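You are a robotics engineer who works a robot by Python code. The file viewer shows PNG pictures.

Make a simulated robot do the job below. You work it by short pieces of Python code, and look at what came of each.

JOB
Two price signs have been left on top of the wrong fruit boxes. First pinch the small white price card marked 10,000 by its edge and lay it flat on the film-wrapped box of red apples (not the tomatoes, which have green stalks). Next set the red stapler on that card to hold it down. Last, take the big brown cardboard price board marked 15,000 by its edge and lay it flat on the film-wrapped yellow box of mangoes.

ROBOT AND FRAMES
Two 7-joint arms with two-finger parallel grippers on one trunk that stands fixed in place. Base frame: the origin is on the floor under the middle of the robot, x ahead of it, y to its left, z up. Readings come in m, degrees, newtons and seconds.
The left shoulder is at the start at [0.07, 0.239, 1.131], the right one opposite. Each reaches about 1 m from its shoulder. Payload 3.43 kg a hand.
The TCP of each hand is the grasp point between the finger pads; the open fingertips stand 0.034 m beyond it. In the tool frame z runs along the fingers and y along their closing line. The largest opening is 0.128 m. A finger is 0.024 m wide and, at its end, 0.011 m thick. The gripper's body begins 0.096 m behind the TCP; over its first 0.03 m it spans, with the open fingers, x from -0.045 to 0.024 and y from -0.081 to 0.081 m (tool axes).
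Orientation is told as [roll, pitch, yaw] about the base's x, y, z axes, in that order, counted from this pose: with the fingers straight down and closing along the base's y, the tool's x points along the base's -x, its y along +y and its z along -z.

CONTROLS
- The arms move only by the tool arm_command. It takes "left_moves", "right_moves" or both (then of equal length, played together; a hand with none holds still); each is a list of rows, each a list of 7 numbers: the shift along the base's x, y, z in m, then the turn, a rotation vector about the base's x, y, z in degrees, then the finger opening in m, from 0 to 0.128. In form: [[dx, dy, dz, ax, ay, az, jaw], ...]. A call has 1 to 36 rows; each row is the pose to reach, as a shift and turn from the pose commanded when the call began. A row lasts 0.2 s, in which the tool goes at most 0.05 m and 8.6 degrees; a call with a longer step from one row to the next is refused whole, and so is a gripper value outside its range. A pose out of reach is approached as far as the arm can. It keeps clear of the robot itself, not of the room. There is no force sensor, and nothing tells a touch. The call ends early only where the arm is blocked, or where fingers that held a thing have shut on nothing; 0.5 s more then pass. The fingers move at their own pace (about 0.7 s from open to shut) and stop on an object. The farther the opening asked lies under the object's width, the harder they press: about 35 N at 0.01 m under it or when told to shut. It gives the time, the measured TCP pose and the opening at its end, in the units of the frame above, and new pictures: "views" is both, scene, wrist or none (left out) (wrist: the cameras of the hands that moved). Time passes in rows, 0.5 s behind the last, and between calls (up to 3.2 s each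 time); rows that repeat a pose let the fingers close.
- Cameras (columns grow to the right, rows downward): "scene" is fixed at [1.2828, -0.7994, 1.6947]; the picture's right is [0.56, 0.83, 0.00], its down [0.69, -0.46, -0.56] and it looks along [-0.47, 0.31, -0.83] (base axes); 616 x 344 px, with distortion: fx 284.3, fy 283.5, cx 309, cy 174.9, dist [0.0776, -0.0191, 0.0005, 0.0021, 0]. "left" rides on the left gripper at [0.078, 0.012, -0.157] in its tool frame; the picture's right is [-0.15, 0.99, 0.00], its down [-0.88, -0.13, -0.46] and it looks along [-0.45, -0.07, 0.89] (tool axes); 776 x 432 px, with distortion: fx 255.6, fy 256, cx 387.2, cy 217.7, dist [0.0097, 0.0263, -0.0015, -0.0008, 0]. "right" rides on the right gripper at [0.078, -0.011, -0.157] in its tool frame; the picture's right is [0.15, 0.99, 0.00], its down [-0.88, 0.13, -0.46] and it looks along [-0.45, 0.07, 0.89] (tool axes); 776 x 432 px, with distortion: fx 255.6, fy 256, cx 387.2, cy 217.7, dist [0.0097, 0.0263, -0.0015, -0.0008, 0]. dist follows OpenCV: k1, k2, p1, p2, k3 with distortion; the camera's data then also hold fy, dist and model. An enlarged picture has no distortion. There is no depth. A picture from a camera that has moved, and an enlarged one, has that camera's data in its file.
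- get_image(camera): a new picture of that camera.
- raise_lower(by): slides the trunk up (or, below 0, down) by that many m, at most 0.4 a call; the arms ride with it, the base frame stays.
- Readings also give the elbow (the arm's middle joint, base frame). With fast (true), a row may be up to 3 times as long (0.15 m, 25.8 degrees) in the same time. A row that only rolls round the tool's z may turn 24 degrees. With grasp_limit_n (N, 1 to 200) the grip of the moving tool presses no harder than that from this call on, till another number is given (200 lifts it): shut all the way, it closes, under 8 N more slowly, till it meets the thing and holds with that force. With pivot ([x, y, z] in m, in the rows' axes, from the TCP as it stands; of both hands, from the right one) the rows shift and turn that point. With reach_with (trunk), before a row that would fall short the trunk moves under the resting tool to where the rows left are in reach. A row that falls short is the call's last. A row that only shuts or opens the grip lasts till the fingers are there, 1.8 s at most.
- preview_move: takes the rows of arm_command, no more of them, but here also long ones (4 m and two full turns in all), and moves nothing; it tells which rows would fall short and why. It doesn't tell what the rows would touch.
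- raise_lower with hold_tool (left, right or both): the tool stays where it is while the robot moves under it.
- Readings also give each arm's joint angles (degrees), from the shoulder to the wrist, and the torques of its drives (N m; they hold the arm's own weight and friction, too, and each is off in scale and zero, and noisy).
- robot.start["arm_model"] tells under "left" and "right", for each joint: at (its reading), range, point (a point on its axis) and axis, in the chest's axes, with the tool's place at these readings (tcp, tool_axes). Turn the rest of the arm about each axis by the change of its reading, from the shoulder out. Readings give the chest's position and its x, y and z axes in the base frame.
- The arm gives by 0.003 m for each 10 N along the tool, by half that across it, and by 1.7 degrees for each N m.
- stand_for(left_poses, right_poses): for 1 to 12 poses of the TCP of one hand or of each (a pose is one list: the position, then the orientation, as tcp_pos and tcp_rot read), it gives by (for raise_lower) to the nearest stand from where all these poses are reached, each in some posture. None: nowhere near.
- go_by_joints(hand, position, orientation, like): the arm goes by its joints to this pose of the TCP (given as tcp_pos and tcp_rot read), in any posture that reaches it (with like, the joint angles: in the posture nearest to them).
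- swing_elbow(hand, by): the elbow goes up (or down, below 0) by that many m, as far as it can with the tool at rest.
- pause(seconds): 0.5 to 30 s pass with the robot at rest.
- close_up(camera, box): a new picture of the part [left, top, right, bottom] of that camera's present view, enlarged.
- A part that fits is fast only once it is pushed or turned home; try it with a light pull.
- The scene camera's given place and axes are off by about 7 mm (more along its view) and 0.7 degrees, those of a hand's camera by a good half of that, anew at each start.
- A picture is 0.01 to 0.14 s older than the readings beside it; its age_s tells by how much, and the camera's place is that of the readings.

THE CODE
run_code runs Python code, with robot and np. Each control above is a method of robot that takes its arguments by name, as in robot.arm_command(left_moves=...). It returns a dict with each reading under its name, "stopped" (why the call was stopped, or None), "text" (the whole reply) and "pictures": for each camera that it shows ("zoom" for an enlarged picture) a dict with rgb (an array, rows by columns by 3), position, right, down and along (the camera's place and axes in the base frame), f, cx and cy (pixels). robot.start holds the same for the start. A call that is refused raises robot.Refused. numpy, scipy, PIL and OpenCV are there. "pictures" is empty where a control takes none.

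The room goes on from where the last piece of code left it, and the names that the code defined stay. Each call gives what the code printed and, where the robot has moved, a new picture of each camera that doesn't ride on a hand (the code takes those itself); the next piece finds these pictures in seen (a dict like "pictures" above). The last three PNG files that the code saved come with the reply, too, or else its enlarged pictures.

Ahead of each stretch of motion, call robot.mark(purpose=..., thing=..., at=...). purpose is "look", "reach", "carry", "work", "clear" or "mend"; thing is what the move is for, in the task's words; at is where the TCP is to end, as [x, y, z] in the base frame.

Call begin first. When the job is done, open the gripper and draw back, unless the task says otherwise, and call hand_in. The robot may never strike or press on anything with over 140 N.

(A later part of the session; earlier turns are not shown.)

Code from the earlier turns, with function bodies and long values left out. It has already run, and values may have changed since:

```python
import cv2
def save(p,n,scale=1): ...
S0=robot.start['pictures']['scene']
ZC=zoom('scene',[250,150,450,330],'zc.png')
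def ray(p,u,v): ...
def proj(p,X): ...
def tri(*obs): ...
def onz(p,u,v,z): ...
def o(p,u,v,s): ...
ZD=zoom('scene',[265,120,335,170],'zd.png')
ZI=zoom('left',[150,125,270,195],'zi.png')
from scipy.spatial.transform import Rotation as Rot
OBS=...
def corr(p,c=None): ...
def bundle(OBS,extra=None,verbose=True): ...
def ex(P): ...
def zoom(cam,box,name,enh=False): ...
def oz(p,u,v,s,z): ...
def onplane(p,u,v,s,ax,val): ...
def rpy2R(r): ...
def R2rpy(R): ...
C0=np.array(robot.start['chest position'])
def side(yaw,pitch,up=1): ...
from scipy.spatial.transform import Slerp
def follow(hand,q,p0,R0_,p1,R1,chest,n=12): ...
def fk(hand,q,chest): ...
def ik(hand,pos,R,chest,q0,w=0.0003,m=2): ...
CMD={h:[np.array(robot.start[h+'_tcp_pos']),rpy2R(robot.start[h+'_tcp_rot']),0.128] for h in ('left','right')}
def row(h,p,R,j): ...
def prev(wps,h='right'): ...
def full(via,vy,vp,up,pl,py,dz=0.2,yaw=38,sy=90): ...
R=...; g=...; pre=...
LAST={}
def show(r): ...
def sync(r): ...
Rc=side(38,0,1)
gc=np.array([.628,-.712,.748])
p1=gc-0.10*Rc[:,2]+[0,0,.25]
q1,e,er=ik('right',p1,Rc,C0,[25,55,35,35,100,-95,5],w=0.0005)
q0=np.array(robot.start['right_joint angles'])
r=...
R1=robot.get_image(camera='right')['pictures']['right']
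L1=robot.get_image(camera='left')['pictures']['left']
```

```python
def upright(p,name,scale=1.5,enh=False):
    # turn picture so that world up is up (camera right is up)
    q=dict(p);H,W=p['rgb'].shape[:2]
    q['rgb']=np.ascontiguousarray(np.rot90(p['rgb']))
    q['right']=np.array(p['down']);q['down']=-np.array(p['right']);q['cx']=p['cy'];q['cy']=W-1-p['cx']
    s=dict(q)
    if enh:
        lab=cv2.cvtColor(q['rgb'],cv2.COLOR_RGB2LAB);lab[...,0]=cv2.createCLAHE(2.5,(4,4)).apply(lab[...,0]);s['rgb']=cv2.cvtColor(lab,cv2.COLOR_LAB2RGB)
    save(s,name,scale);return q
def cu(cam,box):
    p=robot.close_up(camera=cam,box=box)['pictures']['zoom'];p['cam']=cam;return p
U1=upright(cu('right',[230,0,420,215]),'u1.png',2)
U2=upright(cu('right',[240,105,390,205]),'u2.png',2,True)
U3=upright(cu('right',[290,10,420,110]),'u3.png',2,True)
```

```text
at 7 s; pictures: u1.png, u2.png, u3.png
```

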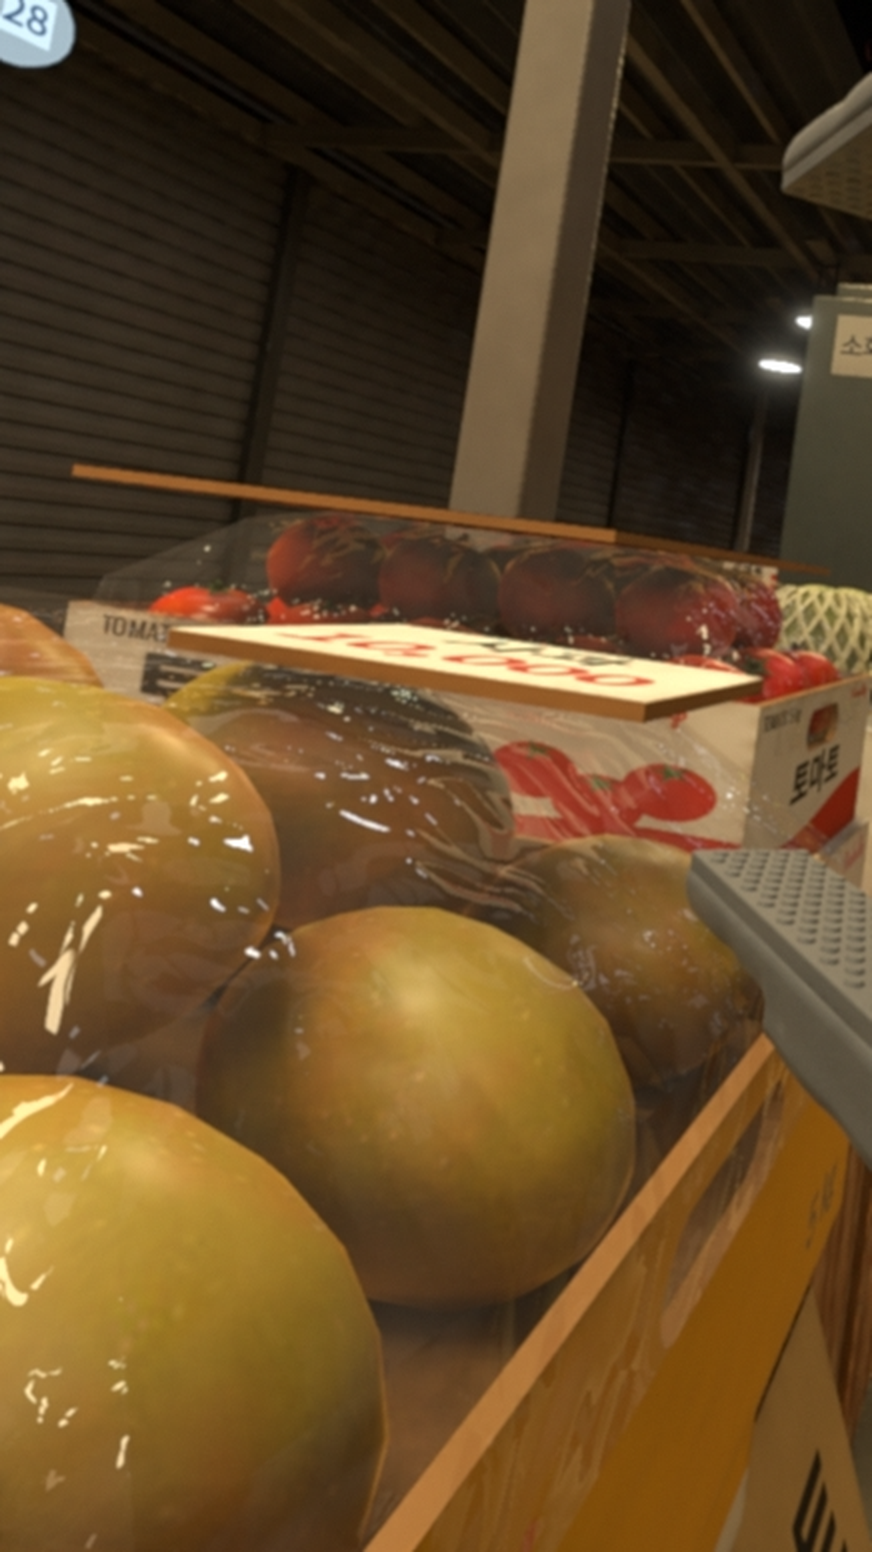

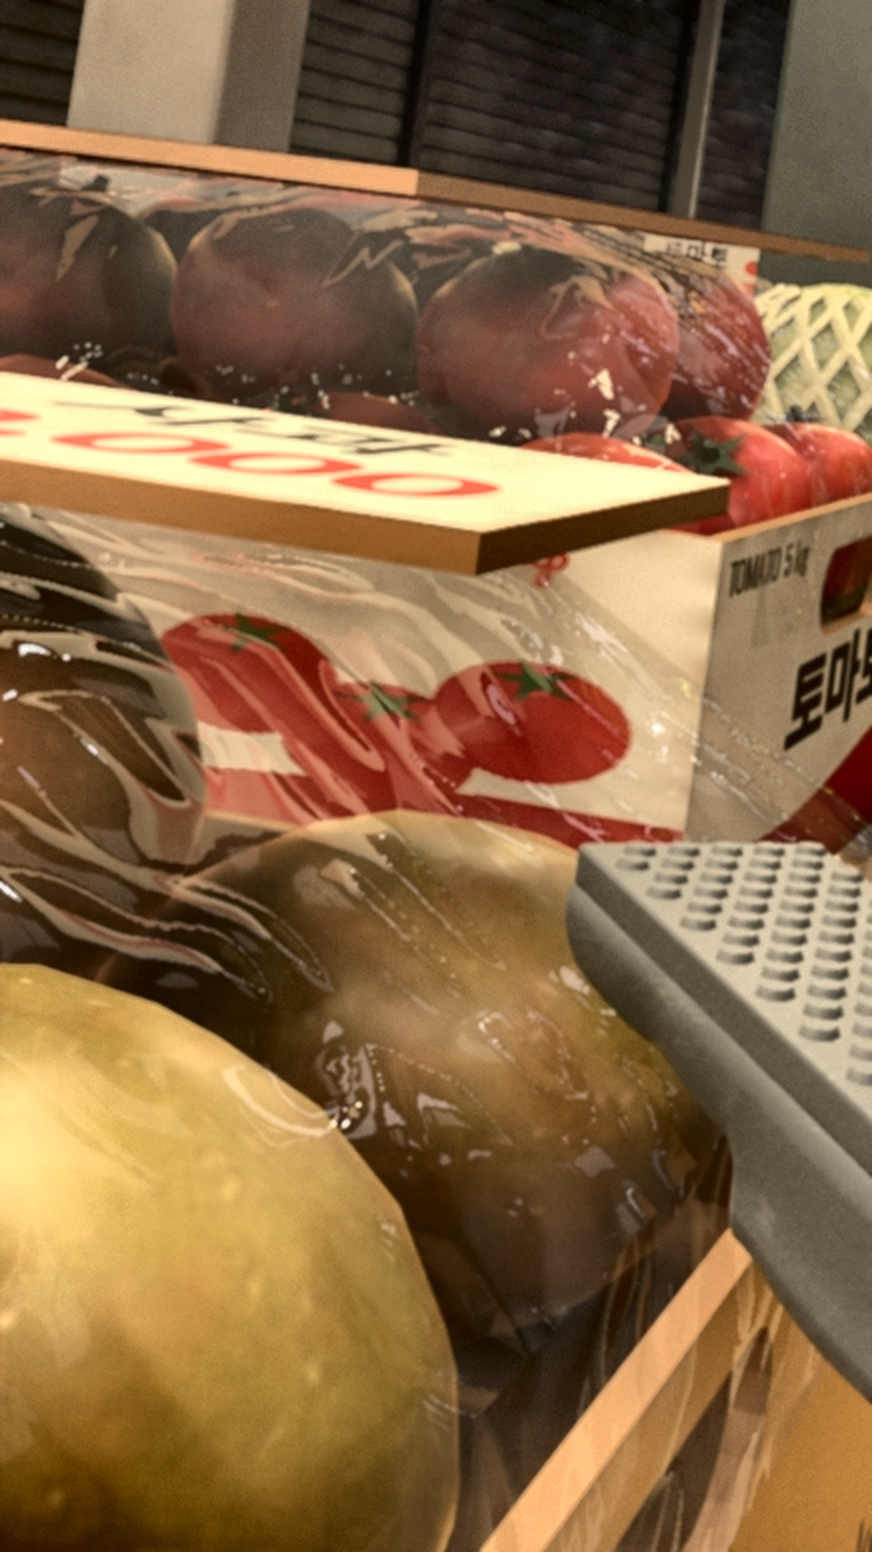

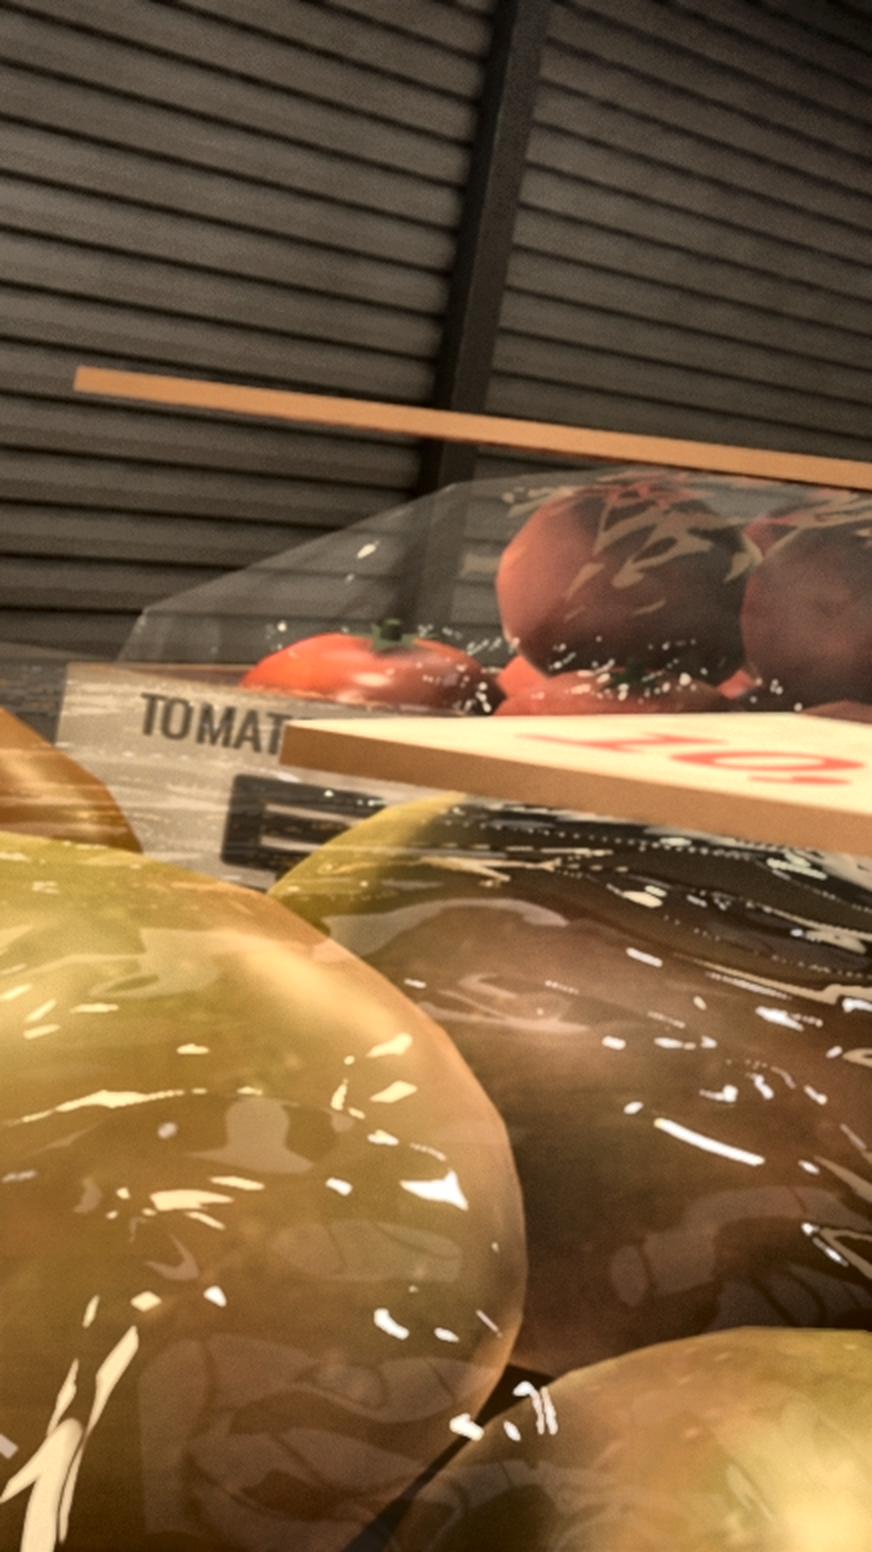

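```python
OBS['card--'].append(o(U2,481,534,2));OBS['card+-'].append(o(U2,730,479,2))
OBS['card-+'].append(o(U3,285,723,2));OBS['card++'].append(o(U3,800,714,2))
OBS['b--'].append(o(U2,418,171,2));OBS['b-+'].append(o(U3,78,366,2));OBS['t-+'].append(o(U3,68,662,2))
OBS['t--']=[o(U2,722,541,2),o(ZC,360,322,2)]
OBS['b+-']=[o(U2,868,250,2),o(ZC,664,607,2)]
OBS['card++'].append(o(L1,98,414,1.5));OBS['m-+'].append(o(L1,304,70,1.5));OBS['a--'].append(o(L1,416,29,1.5));OBS['b--'].append(o(L1,85,530,1.5))
# fingertip corners as marks of known place
def toolpt(r,h,x): return np.array(r[h+'_tcp_pos'])+rpy2R(r[h+'_tcp_rot'])@np.array(x)
r1=dict(LAST)
FIX={'f1':toolpt(r1,'right',[.012,-.064,.034]),'f2':toolpt(r1,'right',[-.012,-.064,.034]),'f3':toolpt(r1,'right',[.012,.064,.034])}
P=bundle(OBS,ex)
for k,(p,uv) in {'f1':(U2,(580,846)),'f2':(U2,(822,842)),'f3':(U1,(783,192))}.items(): print(k,uv,proj(corr(p),FIX[k])*2,proj(p,FIX[k])*2, 'px/mm',2*p['f']/200)
print('card bottom',onplane(U2,476,573,2,0,P['card--'][0]),'board bottom',onplane(U2,416,194,2,0,P['b--'][0]))
print('mango film');
for uv in [(555,560),(620,615),(700,680),(790,755),(850,810)]: print(uv,[onplane(U2,*uv,2,0,x) for x in (0.62,0.65,0.68,0.71)])
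print('tomato film')
for uv in [(118,660),(145,609),(455,484),(640,466)]: print(uv,[onplane(U3,*uv,2,0,x) for x in (0.90,0.93,0.96,0.99,1.02)])
```

```text
cost 24.047321020669475 n 125 max 2.8828655436151314
scene [-0.0025  0.0052 -0.0065] [-0.165  -0.1946  0.1334]
left [ 0.0034  0.     -0.0035] [-0.166   0.7135  0.0691]
right [-0.      0.0013 -0.0052] [-0.1197  0.0737  0.1539]
card-- [ 0.6241 -0.7096  0.7487] [0.002  0.0007 0.0011]
card-+ [ 0.6246 -0.5695  0.7491] [0.0019 0.0007 0.0011]
card++ [ 0.7254 -0.5712  0.749 ] [0.0019 0.0007 0.0011]
card+- [ 0.7243 -0.7095  0.7493] [0.0021 0.0007 0.0011]
m-- [ 0.4584 -0.7495  0.6676] [0.002  0.0011 0.0014]
m-+ [ 0.4574 -0.2894  0.6671] [0.0019 0.0009 0.0015]
m+- [ 0.7757 -0.7507  0.6676] [0.0022 0.0011 0.0015]
a-- [ 0.4181 -0.218   0.5574] [0.002  0.0011 0.002 ]
a-+ [0.4182 0.1211 0.5568] [0.0022 0.0019 0.0022]
a++ [0.919  0.1206 0.5577] [0.0026 0.0021 0.0021]
b-- [ 0.8276 -0.6     0.795 ] [0.002  0.0007 0.0012]
b-+ [ 0.8285 -0.3     0.7955] [0.002  0.001  0.0013]
t-+ [ 0.8937 -0.2399  0.7186] [0.0021 0.0011 0.0015]
t-- [ 0.8947 -0.6595  0.7175] [0.0025 0.0009 0.0013]
b+- [ 1.2467 -0.6003  0.7955] [0.0027 0.0012 0.002 ]
f1 (580, 846) [[587.8307 814.6115]] [[577.9624 851.2668]] px/mm 11.195
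f2 (822, 842) [[830.4203 815.7102]] [[827.3114 851.452 ]] px/mm 11.195
f3 (783, 192) [[783.4416 182.0134]] [[783.1531 182.4659]] px/mm 5.313
card bottom [ 0.6241 -0.7095  0.7441] board bottom [ 0.8276 -0.6004  0.7901]
mango film
(555, 560) [array([ 0.62  , -0.7205,  0.7476]), array([ 0.65  , -0.7094,  0.7432]), array([ 0.68  , -0.6982,  0.7388]), array([ 0.71  , -0.6871,  0.7343])]
(620, 615) [array([ 0.62  , -0.7292,  0.7426]), array([ 0.65  , -0.719 ,  0.7376]), array([ 0.68  , -0.7089,  0.7326]), array([ 0.71  , -0.6988,  0.7275])]
(700, 680) [array([ 0.62  , -0.7396,  0.7369]), array([ 0.65  , -0.7307,  0.7312]), array([ 0.68  , -0.7219,  0.7254]), array([ 0.71  , -0.713 ,  0.7197])]
(790, 755) [array([ 0.62  , -0.7511,  0.7303]), array([ 0.65  , -0.7436,  0.7238]), array([ 0.68  , -0.7361,  0.7173]), array([ 0.71  , -0.7287,  0.7107])]
(850, 810) [array([ 0.62  , -0.7587,  0.7255]), array([ 0.65  , -0.7521,  0.7184]), array([ 0.68  , -0.7456,  0.7113]), array([ 0.71  , -0.7391,  0.7042])]
tomato film
(118, 660) [array([ 0.9   , -0.2484,  0.7203]), array([ 0.93  , -0.2163,  0.7167]), array([ 0.96  , -0.1842,  0.7131]), array([ 0.99  , -0.1522,  0.7094]), array([ 1.02  , -0.1201,  0.7058])]
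(145, 609) [array([ 0.9   , -0.2541,  0.7348]), array([ 0.93  , -0.2224,  0.732 ]), array([ 0.96  , -0.1906,  0.7292]), array([ 0.99  , -0.1588,  0.7264]), array([ 1.02  , -0.127 ,  0.7236])]
(455, 484) [array([ 0.9   , -0.3426,  0.7786]), array([ 0.93  , -0.3158,  0.7783]), array([ 0.96  , -0.2891,  0.778 ]), array([ 0.99  , -0.2624,  0.7776]), array([ 1.02  , -0.2356,  0.7773])]
(640, 466) [array([ 0.9   , -0.3961,  0.7893]), array([ 0.93  , -0.3724,  0.7896]), array([ 0.96  , -0.3487,  0.7899]), array([ 0.99  , -0.325 ,  0.7901]), array([ 1.02  , -0.3013,  0.7904])]
at 7 s; pictures: none, as the robot has not moved
```

```python
from scipy.interpolate import PchipInterpolator, CubicSpline
def plan(h,wps,vs=0.035,vr=6.5,nmin=2,n=None):
    # smooth path through waypoints (p,R,jaw); jaw of a waypoint is asked on the way to it
    p0,Rs,j0=CMD[h]
    Ps=[np.array(p0,float)]+[np.array(w[0],float) for w in wps];Rl=[Rs]+[w[1] for w in wps]
    rv=[Rot.from_matrix(R@Rs.T).as_rotvec(degrees=True) for R in Rl]
    L=[0]
    for i in range(1,len(Ps)):
        L.append(L[-1]+max(np.linalg.norm(Ps[i]-Ps[i-1])/vs,np.degrees(Rot.from_matrix(Rl[i]@Rl[i-1].T).magnitude())/vr,0.05))
    fp=PchipInterpolator(L,np.array(Ps));fr=Slerp(L,Rot.from_matrix(Rl))
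    if n is None: n=max(nmin,int(np.ceil(L[-1]*1.3)))
    u=np.linspace(0,1,n+1)[1:];a=0.22
    s=np.where(u<a,u*u/(2*a),np.where(u>1-a,1-a-(1-u)**2/(2*a),u-a/2))/(1-a)*L[-1]
    out=[]
    for x in np.clip(s,0,L[-1]):
        k=min(max(int(np.searchsorted(L,x-1e-9)),1),len(wps))
        out.append((fp(x),fr(x).as_matrix(),wps[k-1][2]))
    return out
def rows(h,pl): return [row(h,*w) for w in pl]
def check(pl,h='right'):
    rw=rows(h,pl)
    if len(rw)>36: rw=[rw[int(round(i))] for i in np.linspace(0,len(rw)-1,36)]
    r=robot.preview_move(**{h+'_moves':rw});print(len(pl),r['text']);return r['text'].startswith('every')
def go(pl,h='right',**kw):
    r=robot.arm_command(**{h+'_moves':rows(h,pl)},**kw);show(r)
    if r['stopped']: sync(r);print(r['text'])
    else: CMD[h]=[np.array(pl[-1][0]),pl[-1][1],pl[-1][2]]
    print('  err',np.array(r[h+'_tcp_pos'])-pl[-1][0]);return r
Rc=side(36,0,1)
def tcp_from_corner(c,R,w): return np.array(c)-R@np.array([.012,-w/2,.034])
pre=tcp_from_corner([.625,-.717,.7425],Rc,.016);gr=tcp_from_corner([.652,-.690,.7465],Rc,.016);print(pre,gr)
pl=plan('right',[(pre,Rc,.016)],n=10)
if check(pl+[(gr,Rc,.016)]):
    robot.mark(purpose='reach',thing='small white price card marked 10,000',at=gr.tolist())
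    r2=go(pl)
    U4=upright(cu('right',[310,110,450,215]),'u4.png',2)
    ZP=zoom('scene',[205,155,295,215],'zp.png')
```

```text
[ 0.6045 -0.7467  0.7505] [ 0.6315 -0.7197  0.7545]
11 every row is in reach
t 10.6 stopped None
  right_tcp_pos [0.6034, -0.7447, 0.751]
  right_tcp_rot [90.0, -0.1, -54.0]
  right_opening 0.0165
  right_joint angles [29.9, 61.8, 5.5, 36.9, 135.5, -83.1, 0.6]
  right_joint torques [14.14, 23.38, 4.75, 6.94, 1.1, 0.2, -0.03]
  right_elbow [0.2002, -0.6179, 0.7724]
  left_tcp_pos [0.608, -0.078, 0.9174]
  chest position [0.0039, -0.0022, 0.9296]
  err [-0.0011  0.002   0.0005]
at 11 s; pictures: scene, u4.png, zp.png
```

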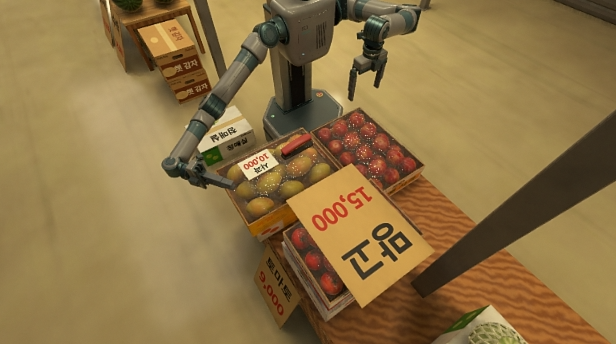

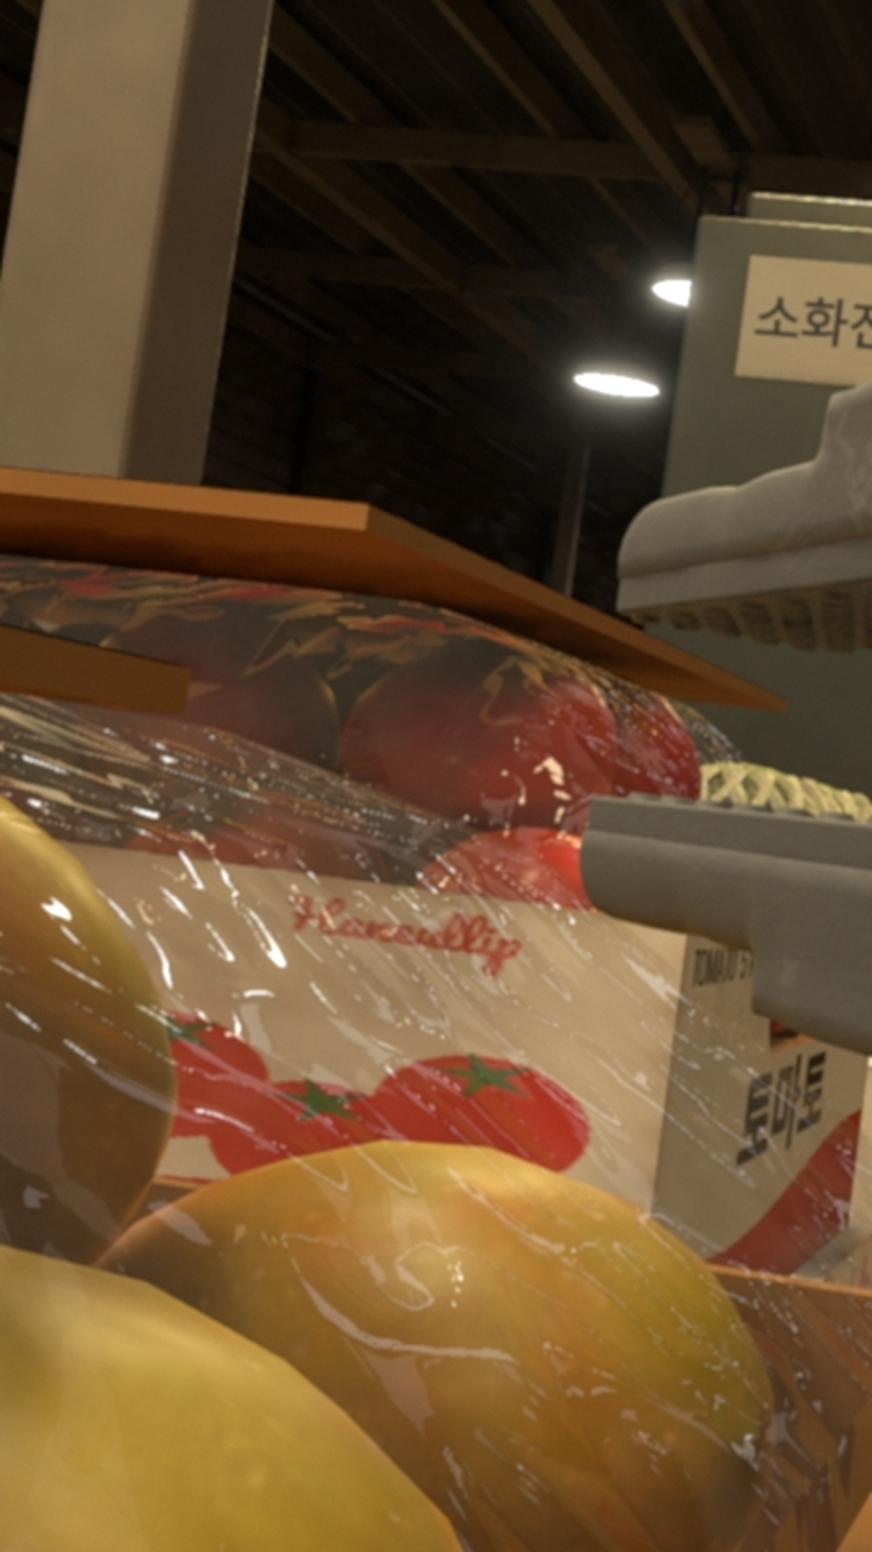

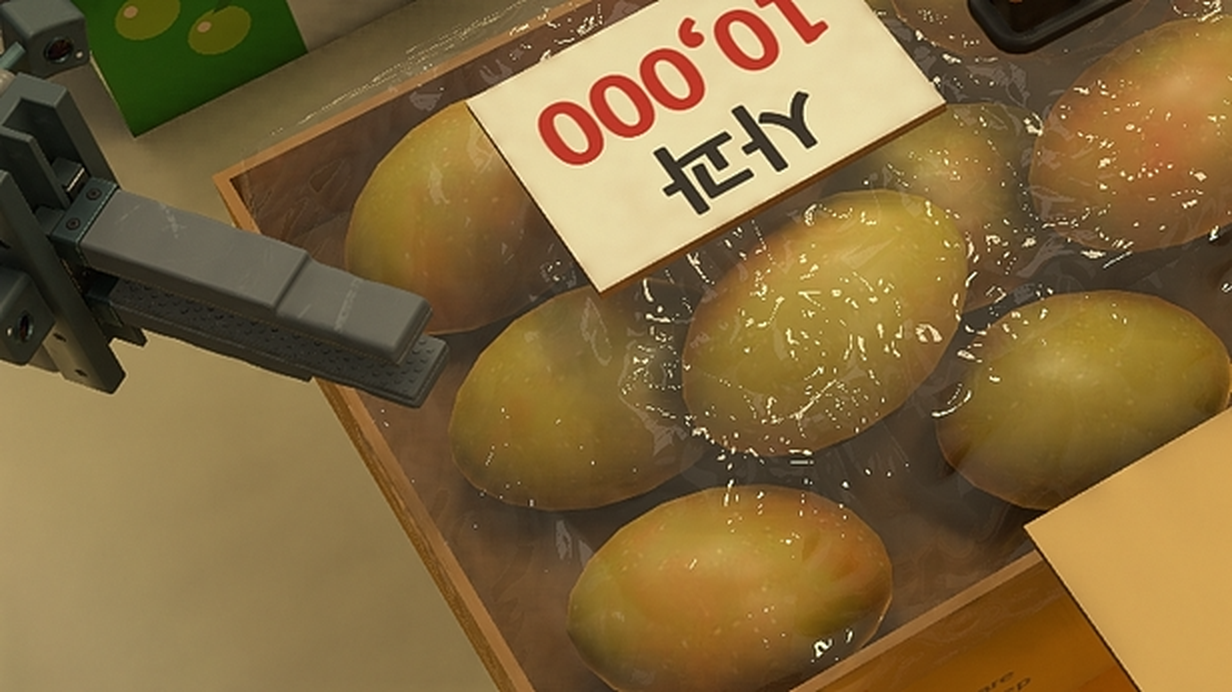

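```python
ZQ=zoom('scene',[210,125,330,215],'zq.png')
U5=upright(cu('right',[310,0,450,170]),'u5.png',2)
ZR=zoom('left',[0,60,300,320],'zr.png')
S2=robot.get_image(camera='scene')['pictures']['scene']
d=np.abs(S2['rgb'].astype(int)-S0['rgb'].astype(int)).sum(2)
print([(n,int((d[b[1]:b[3],b[0]:b[2]]>60).sum())) for n,b in {'stapler':(280,130,315,160),'board':(290,170,435,310),'apples':(330,110,425,190)}.items()])
```

```text
[('stapler', 9), ('board', 0), ('apples', 102)]
at 11 s; pictures: zq.png, u5.png, zr.png
```

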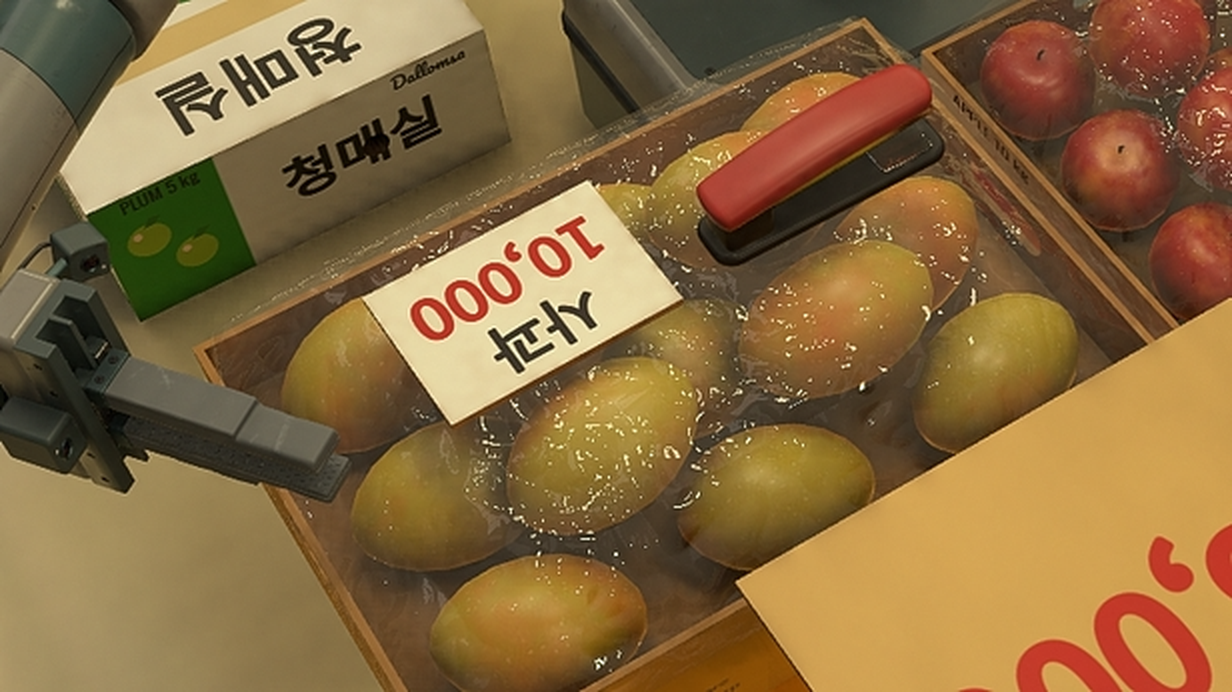

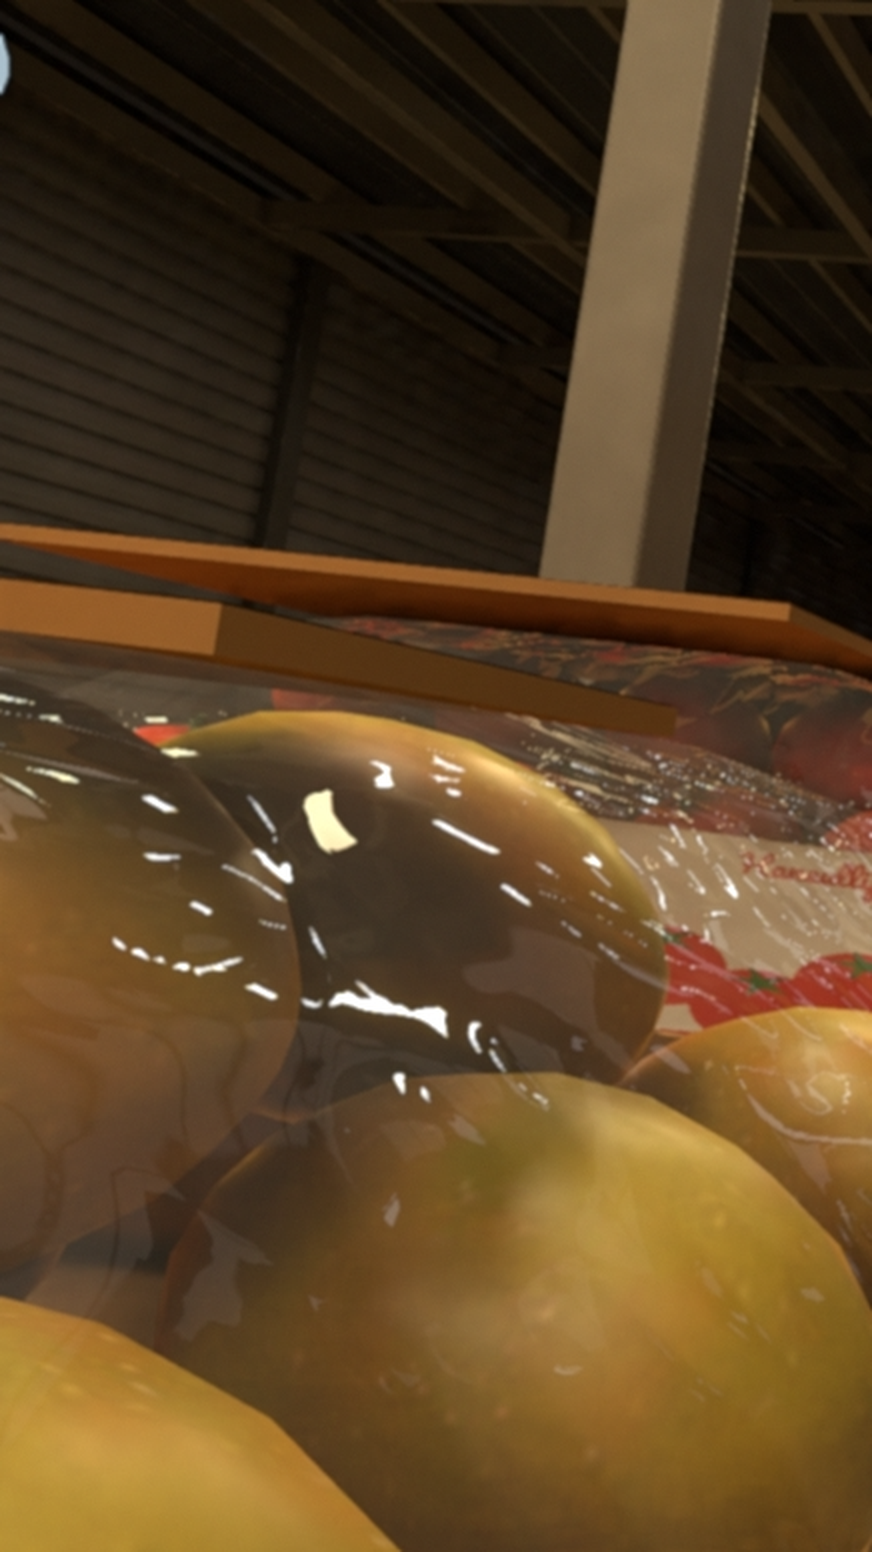

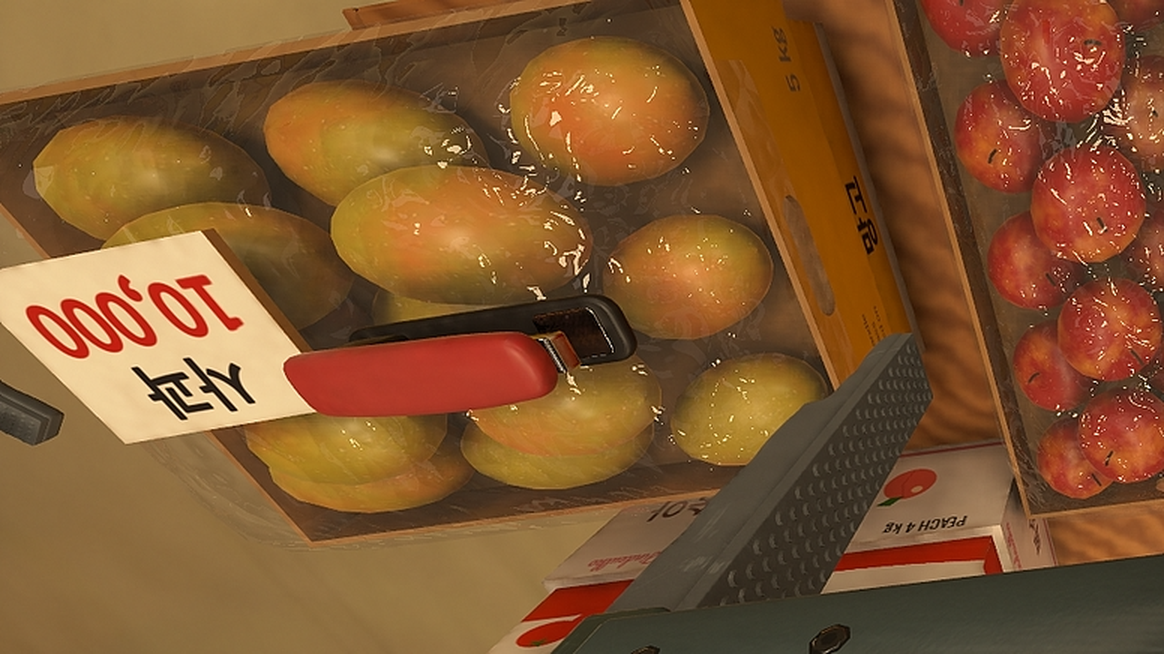

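```python
OBS['c2--']=[o(ZQ,360,294,2),o(ZP,467,102,2),o(U5,222,603,2)]
OBS['c2+-']=[o(ZQ,451,424,2),o(ZP,600,291,2),o(U5,677,707,2),o(U4,190,669,2),o(ZR,127,443,1.5)]
OBS['c2-+']=[o(ZQ,589,180,2),o(ZR,201,231,1.5)]
OBS['f1']=[o(U2,580,846,2),o(U2,580,846,2)]
OBS.pop('f1')
OBS['g1']=[o(U4,590,797,2),o(ZP,447,342,2)]
FX={'g1':toolpt(r2,'right',[.012,-.008,.034])}
def ex2(P): return ex(P)+list((P['g1']-FX['g1'])/.001)
P=bundle(OBS,ex2);print(FX)
print([oz(ZQ,*uv,2,0.7495) for uv in [(360,294),(589,180),(683,297),(451,424)]])
print('bottom',onplane(U5,214,656,2,0,P['c2--'][0]),onplane(U4,184,713,2,0,P['c2+-'][0]))
print('film');
for uv in [(130,710),(260,745),(400,800),(480,835),(690,945),(780,1010),(870,1090)]: print(uv,[onplane(U4,*uv,2,0,x) for x in (0.58,0.62,0.65,0.68,0.71)])
```

```text
cost 31.204340123129054 n 152 max 2.9371571137606605
scene [-0.0034  0.004  -0.0078] [-0.1113 -0.2095  0.1336]
left [ 0.0035 -0.0003 -0.0072] [-0.1041  0.7269  0.0934]
right [-0.0003  0.0005 -0.0081] [0.0013 0.1305 0.156 ]
card-- [ 0.6214 -0.71    0.75  ] [0.0013 0.0006 0.0007]
card-+ [ 0.622  -0.5699  0.7504] [0.0012 0.0006 0.0007]
card++ [ 0.7231 -0.5715  0.7506] [0.0012 0.0006 0.0007]
card+- [ 0.722  -0.7099  0.7507] [0.0013 0.0006 0.0007]
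m-- [ 0.4556 -0.7498  0.6692] [0.0012 0.001  0.0011]
m-+ [ 0.4546 -0.2893  0.6686] [0.0012 0.0008 0.0011]
m+- [ 0.7735 -0.7511  0.6691] [0.0015 0.0011 0.0012]
a-- [ 0.415  -0.2177  0.5585] [0.0013 0.001  0.0017]
a-+ [0.4151 0.1224 0.5578] [0.0017 0.0018 0.002 ]
a++ [0.917  0.1216 0.5589] [0.0021 0.0019 0.0019]
b-- [ 0.8256 -0.6003  0.7967] [0.0013 0.0006 0.0008]
b-+ [ 0.8265 -0.2999  0.7973] [0.0013 0.0009 0.0009]
t-+ [ 0.8919 -0.2397  0.7204] [0.0015 0.001  0.0012]
t-- [ 0.8929 -0.6598  0.7192] [0.0019 0.0008 0.001 ]
b+- [ 1.2453 -0.6008  0.7981] [0.0021 0.0012 0.0016]
c2-- [ 0.5399 -0.666   0.7504] [0.0014 0.0009 0.0008]
c2+- [ 0.641  -0.6631  0.7506] [0.0012 0.0006 0.0007]
c2-+ [ 0.5374 -0.5251  0.7508] [0.0012 0.0013 0.0012]
g1 [ 0.6239 -0.7153  0.7419] [0.0009 0.0006 0.0007]
{'g1': array([ 0.6239, -0.715 ,  0.743 ])}
[array([ 0.5368, -0.6655,  0.7495]), array([ 0.5369, -0.5246,  0.7495]), array([ 0.6364, -0.5225,  0.7495]), array([ 0.6392, -0.6634,  0.7495])]
bottom [ 0.5399 -0.6662  0.7451] [ 0.641  -0.6632  0.7457]
film
(130, 710) [array([ 0.58  , -0.6902,  0.7436]), array([ 0.62  , -0.6684,  0.7448]), array([ 0.65  , -0.652 ,  0.7456]), array([ 0.68  , -0.6356,  0.7464]), array([ 0.71  , -0.6192,  0.7473])]
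(260, 745) [array([ 0.58  , -0.7015,  0.7421]), array([ 0.62  , -0.6825,  0.7429]), array([ 0.65  , -0.6683,  0.7434]), array([ 0.68 , -0.654,  0.744]), array([ 0.71  , -0.6397,  0.7446])]
(400, 800) [array([ 0.58  , -0.7136,  0.7393]), array([ 0.62  , -0.6976,  0.7393]), array([ 0.65  , -0.6857,  0.7393]), array([ 0.68  , -0.6737,  0.7393]), array([ 0.71  , -0.6618,  0.7393])]
(480, 835) [array([ 0.58  , -0.7204,  0.7374]), array([ 0.62  , -0.7062,  0.7369]), array([ 0.65  , -0.6955,  0.7365]), array([ 0.68  , -0.6848,  0.7362]), array([ 0.71  , -0.6742,  0.7358])]
(690, 945) [array([ 0.58  , -0.7379,  0.7312]), array([ 0.62  , -0.7282,  0.7291]), array([ 0.65  , -0.7209,  0.7276]), array([ 0.68  , -0.7135,  0.7261]), array([ 0.71  , -0.7062,  0.7246])]
(780, 1010) [array([ 0.58  , -0.7454,  0.7273]), array([ 0.62  , -0.7376,  0.7243]), array([ 0.65  , -0.7317,  0.722 ]), array([ 0.68  , -0.7258,  0.7197]), array([ 0.71  , -0.7199,  0.7175])]
(870, 1090) [array([ 0.58  , -0.753 ,  0.7224]), array([ 0.62  , -0.747 ,  0.7181]), array([ 0.65  , -0.7425,  0.7149]), array([ 0.68  , -0.738 ,  0.7117]), array([ 0.71  , -0.7336,  0.7085])]
at 11 s; pictures: none, as the robot has not moved
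```

```python
print('stapler base',[oz(ZD,*uv,2,0.752) for uv in [(350,475),(400,548),(797,345),(765,280)]],[oz(ZI,*uv,1.5,0.752) for uv in [(292,285),(915,185),(985,345)]])
def boxpts(lo,hi,d=0.004):
    g=[np.linspace(a,b,max(2,int((b-a)/d)+1)) for a,b in zip(lo,hi)]
    X=np.stack(np.meshgrid(*g),-1).reshape(-1,3)
    return X[(np.isclose(X,lo)|np.isclose(X,hi)).any(1)]
def hand_pts(w):
    f=[]
    for s in (1,-1):
        a=np.vstack([boxpts([-.012,w/2,-.008],[.012,w/2+.011,.034]),boxpts([-.012,w/2,-.096],[.012,w/2+.017,-.008])]);a[:,1]*=s;f.append(a)
    body=np.vstack([boxpts([-.024,-.065,-.142],[.024,.065,-.096],.008),boxpts([-.046,-.02,-.14],[-.024,.02,-.09],.008),boxpts([.055,-.032,-.185],[.1,.01,-.145],.008),boxpts([-.038,-.038,-.2],[.038,.038,-.142],.012),boxpts([-.045,-.045,-.28],[.045,.045,-.2],.015)])
    return np.vstack(f),body
# film height model (generous): scale -> height below top
SC=np.array([0,.60,.66,.73,.77,.86,.905,.945,.985,1.0]);DH=np.array([0,0,.002,.006,.009,.0185,.0245,.0325,.052,.076])
BOXES={'mango':((.6145,-.52),(.16,.231),.7455),'apple':((.666,-.048),(.251,.17),.637),'tomato':((1.037,-.45),(.145,.21),.792)}
def surf(X):
    z=np.full(len(X),0.40)
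    for c,hs,top in BOXES.values():
        s=np.max(np.abs(X[:,:2]-c)/hs,1)
        z=np.where(s<=1.02,np.maximum(z,top-np.interp(s,SC,DH)),z)
    return z
OBST={'stapler':(np.array([.594,-.496,.745]),np.array([.635,-.343,.805]))}
def clear(pl,every=1):
    for i,(p,R,j) in enumerate(pl):
        if i%every and i!=len(pl)-1: continue
        f,b=hand_pts(j);F=f@R.T+p;B=b@R.T+p;A=np.vstack([F,B])
        ds={k:round(float(np.linalg.norm(np.maximum(np.maximum(lo-A,A-hi),0),axis=1).min()),3) for k,(lo,hi) in OBST.items()}
        print(i,np.round(p,3),'finger',round((F[:,2]-surf(F)).min(),4),'body',round((B[:,2]-surf(B)).min(),3),ds)
OBST['card']=(np.array([.537,-.666,.7455]),np.array([.641,-.5235,.7506]))
Rh=Rot.from_euler('x',-40,degrees=True).as_matrix()@side(48,0,1)
def hook(c,R=Rh,w=0.016): return np.array(c)-R@np.array([.012,-w/2-.011,.034])
Rm=Slerp([0,1],Rot.from_matrix([Rc,Rh]))
plA=plan('right',[(hook([.618,-.70,.765],Rm(.2).as_matrix()),Rm(.2).as_matrix(),.016),(hook([.587,-.535,.764]),Rh,.016),(hook([.584,-.516,.7555]),Rh,.016),(hook([.584,-.515,.7465]),Rh,.016)],vs=0.025)
clear(plA)
Rc2=side(41,0,1)
pre=tcp_from_corner([.56,-.722,.7425],Rc2,.016);gr=tcp_from_corner([.585,-.690,.7465],Rc2,.016)
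check(plA+[(hook([.584,-.567,.746]),Rh,.016),(pre+[0,0,.03],Rc2,.016),(pre,Rc2,.016),(gr,Rc2,.016)])
```

```text
stapler base [array([ 0.6003, -0.4921,  0.752 ]), array([ 0.6327, -0.4939,  0.752 ]), array([ 0.6344, -0.3502,  0.752 ]), array([ 0.6067, -0.3435,  0.752 ])] [array([ 0.5973, -0.4904,  0.752 ]), array([ 0.5965, -0.3476,  0.752 ]), array([ 0.6322, -0.3458,  0.752 ])]
0 [ 0.604 -0.745  0.755] finger 0.0069 body 0.29 {'stapler': 0.219, 'card': 0.05}
1 [ 0.603 -0.741  0.767] finger 0.0168 body 0.305 {'stapler': 0.214, 'card': 0.046}
2 [ 0.6   -0.732  0.785] finger 0.0289 body 0.326 {'stapler': 0.204, 'card': 0.04}
3 [ 0.597 -0.718  0.79 ] finger 0.0271 body 0.154 {'stapler': 0.189, 'card': 0.03}
4 [ 0.594 -0.7    0.793] finger 0.0235 body 0.089 {'stapler': 0.169, 'card': 0.018}
5 [ 0.591 -0.678  0.795] finger 0.0213 body 0.044 {'stapler': 0.146, 'card': 0.016}
6 [ 0.587 -0.653  0.797] finger 0.0213 body 0.032 {'stapler': 0.12, 'card': 0.016}
7 [ 0.584 -0.627  0.798] finger 0.021 body 0.029 {'stapler': 0.094, 'card': 0.016}
8 [ 0.58  -0.601  0.799] finger 0.0204 body 0.033 {'stapler': 0.067, 'card': 0.015}
9 [ 0.577 -0.576  0.8  ] finger 0.0196 body 0.041 {'stapler': 0.042, 'card': 0.015}
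10 [ 0.574 -0.552  0.8  ] finger 0.0187 body 0.048 {'stapler': 0.019, 'card': 0.014}
11 [ 0.571 -0.533  0.795] finger 0.0136 body 0.046 {'stapler': 0.005, 'card': 0.01}
12 [ 0.57  -0.529  0.787] finger 0.0053 body 0.038 {'stapler': 0.001, 'card': 0.006}
13 [ 0.57  -0.528  0.782] finger 0.001 body 0.034 {'stapler': 0.001, 'card': 0.002}
18 every row is in reach
at 11 s; pictures: scene
```

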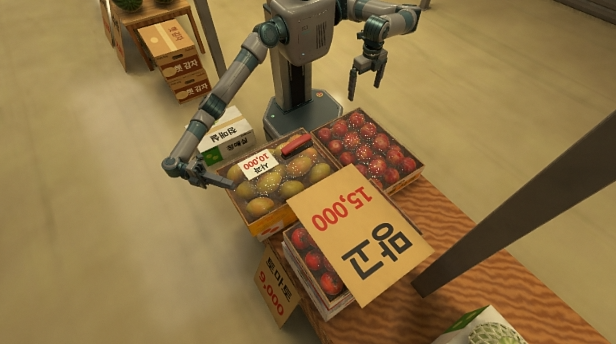

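```python
Rh=Rot.from_euler('x',-38,degrees=True).as_matrix()@side(46,0,1)
def hook(c,R=Rh,w=0.0): return np.array(c)-R@np.array([.012,-w/2-.011,.034])
Rm=Slerp([0,1],Rot.from_matrix([Rc,Rh]))
plA=plan('right',[(hook([.618,-.70,.768],Rm(.2).as_matrix()),Rm(.2).as_matrix(),0),(hook([.585,-.537,.765]),Rh,0),(hook([.582,-.5175,.7555]),Rh,0),(hook([.582,-.5165,.7465]),Rh,0)],vs=0.025)
clear(plA[-4:])
if check(plA):
    robot.mark(purpose='mend',thing='small white price card, to slide its edge free',at=plA[-1][0].tolist())
    r3=go(plA)
    U6=upright(cu('right',[290,90,470,225]),'u6.png',1.5)
    ZS=zoom('scene',[235,135,315,190],'zs.png')
    ZT=zoom('left',[0,130,140,270],'zt.png')
```

```text
0 [ 0.571 -0.562  0.794] finger 0.0199 body 0.039 {'stapler': 0.035, 'card': 0.015}
1 [ 0.568 -0.541  0.789] finger 0.0148 body 0.038 {'stapler': 0.017, 'card': 0.01}
2 [ 0.567 -0.536  0.78 ] finger 0.0057 body 0.03 {'stapler': 0.013, 'card': 0.005}
3 [ 0.567 -0.536  0.775] finger 0.001 body 0.025 {'stapler': 0.013, 'card': 0.001}
13 every row is in reach
t 14.6 stopped None
  right_tcp_pos [0.567, -0.5346, 0.7761]
  right_tcp_rot [60.7, -25.2, -37.5]
  right_opening 0.0002
  right_joint angles [-14.1, 72.2, 26.3, 101.2, 115.9, -53.3, 16.2]
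  right_joint torques [9.94, 22.52, 9.09, 3.09, 0.59, 0.88, -0.1]
  right_elbow [0.0701, -0.6508, 0.8082]
  left_tcp_pos [0.6081, -0.078, 0.9173]
  chest position [0.0036, -0.0019, 0.9295]
  err [-0.      0.001   0.0007]
at 15 s; pictures: scene, u6.png, zs.png, zt.png
```

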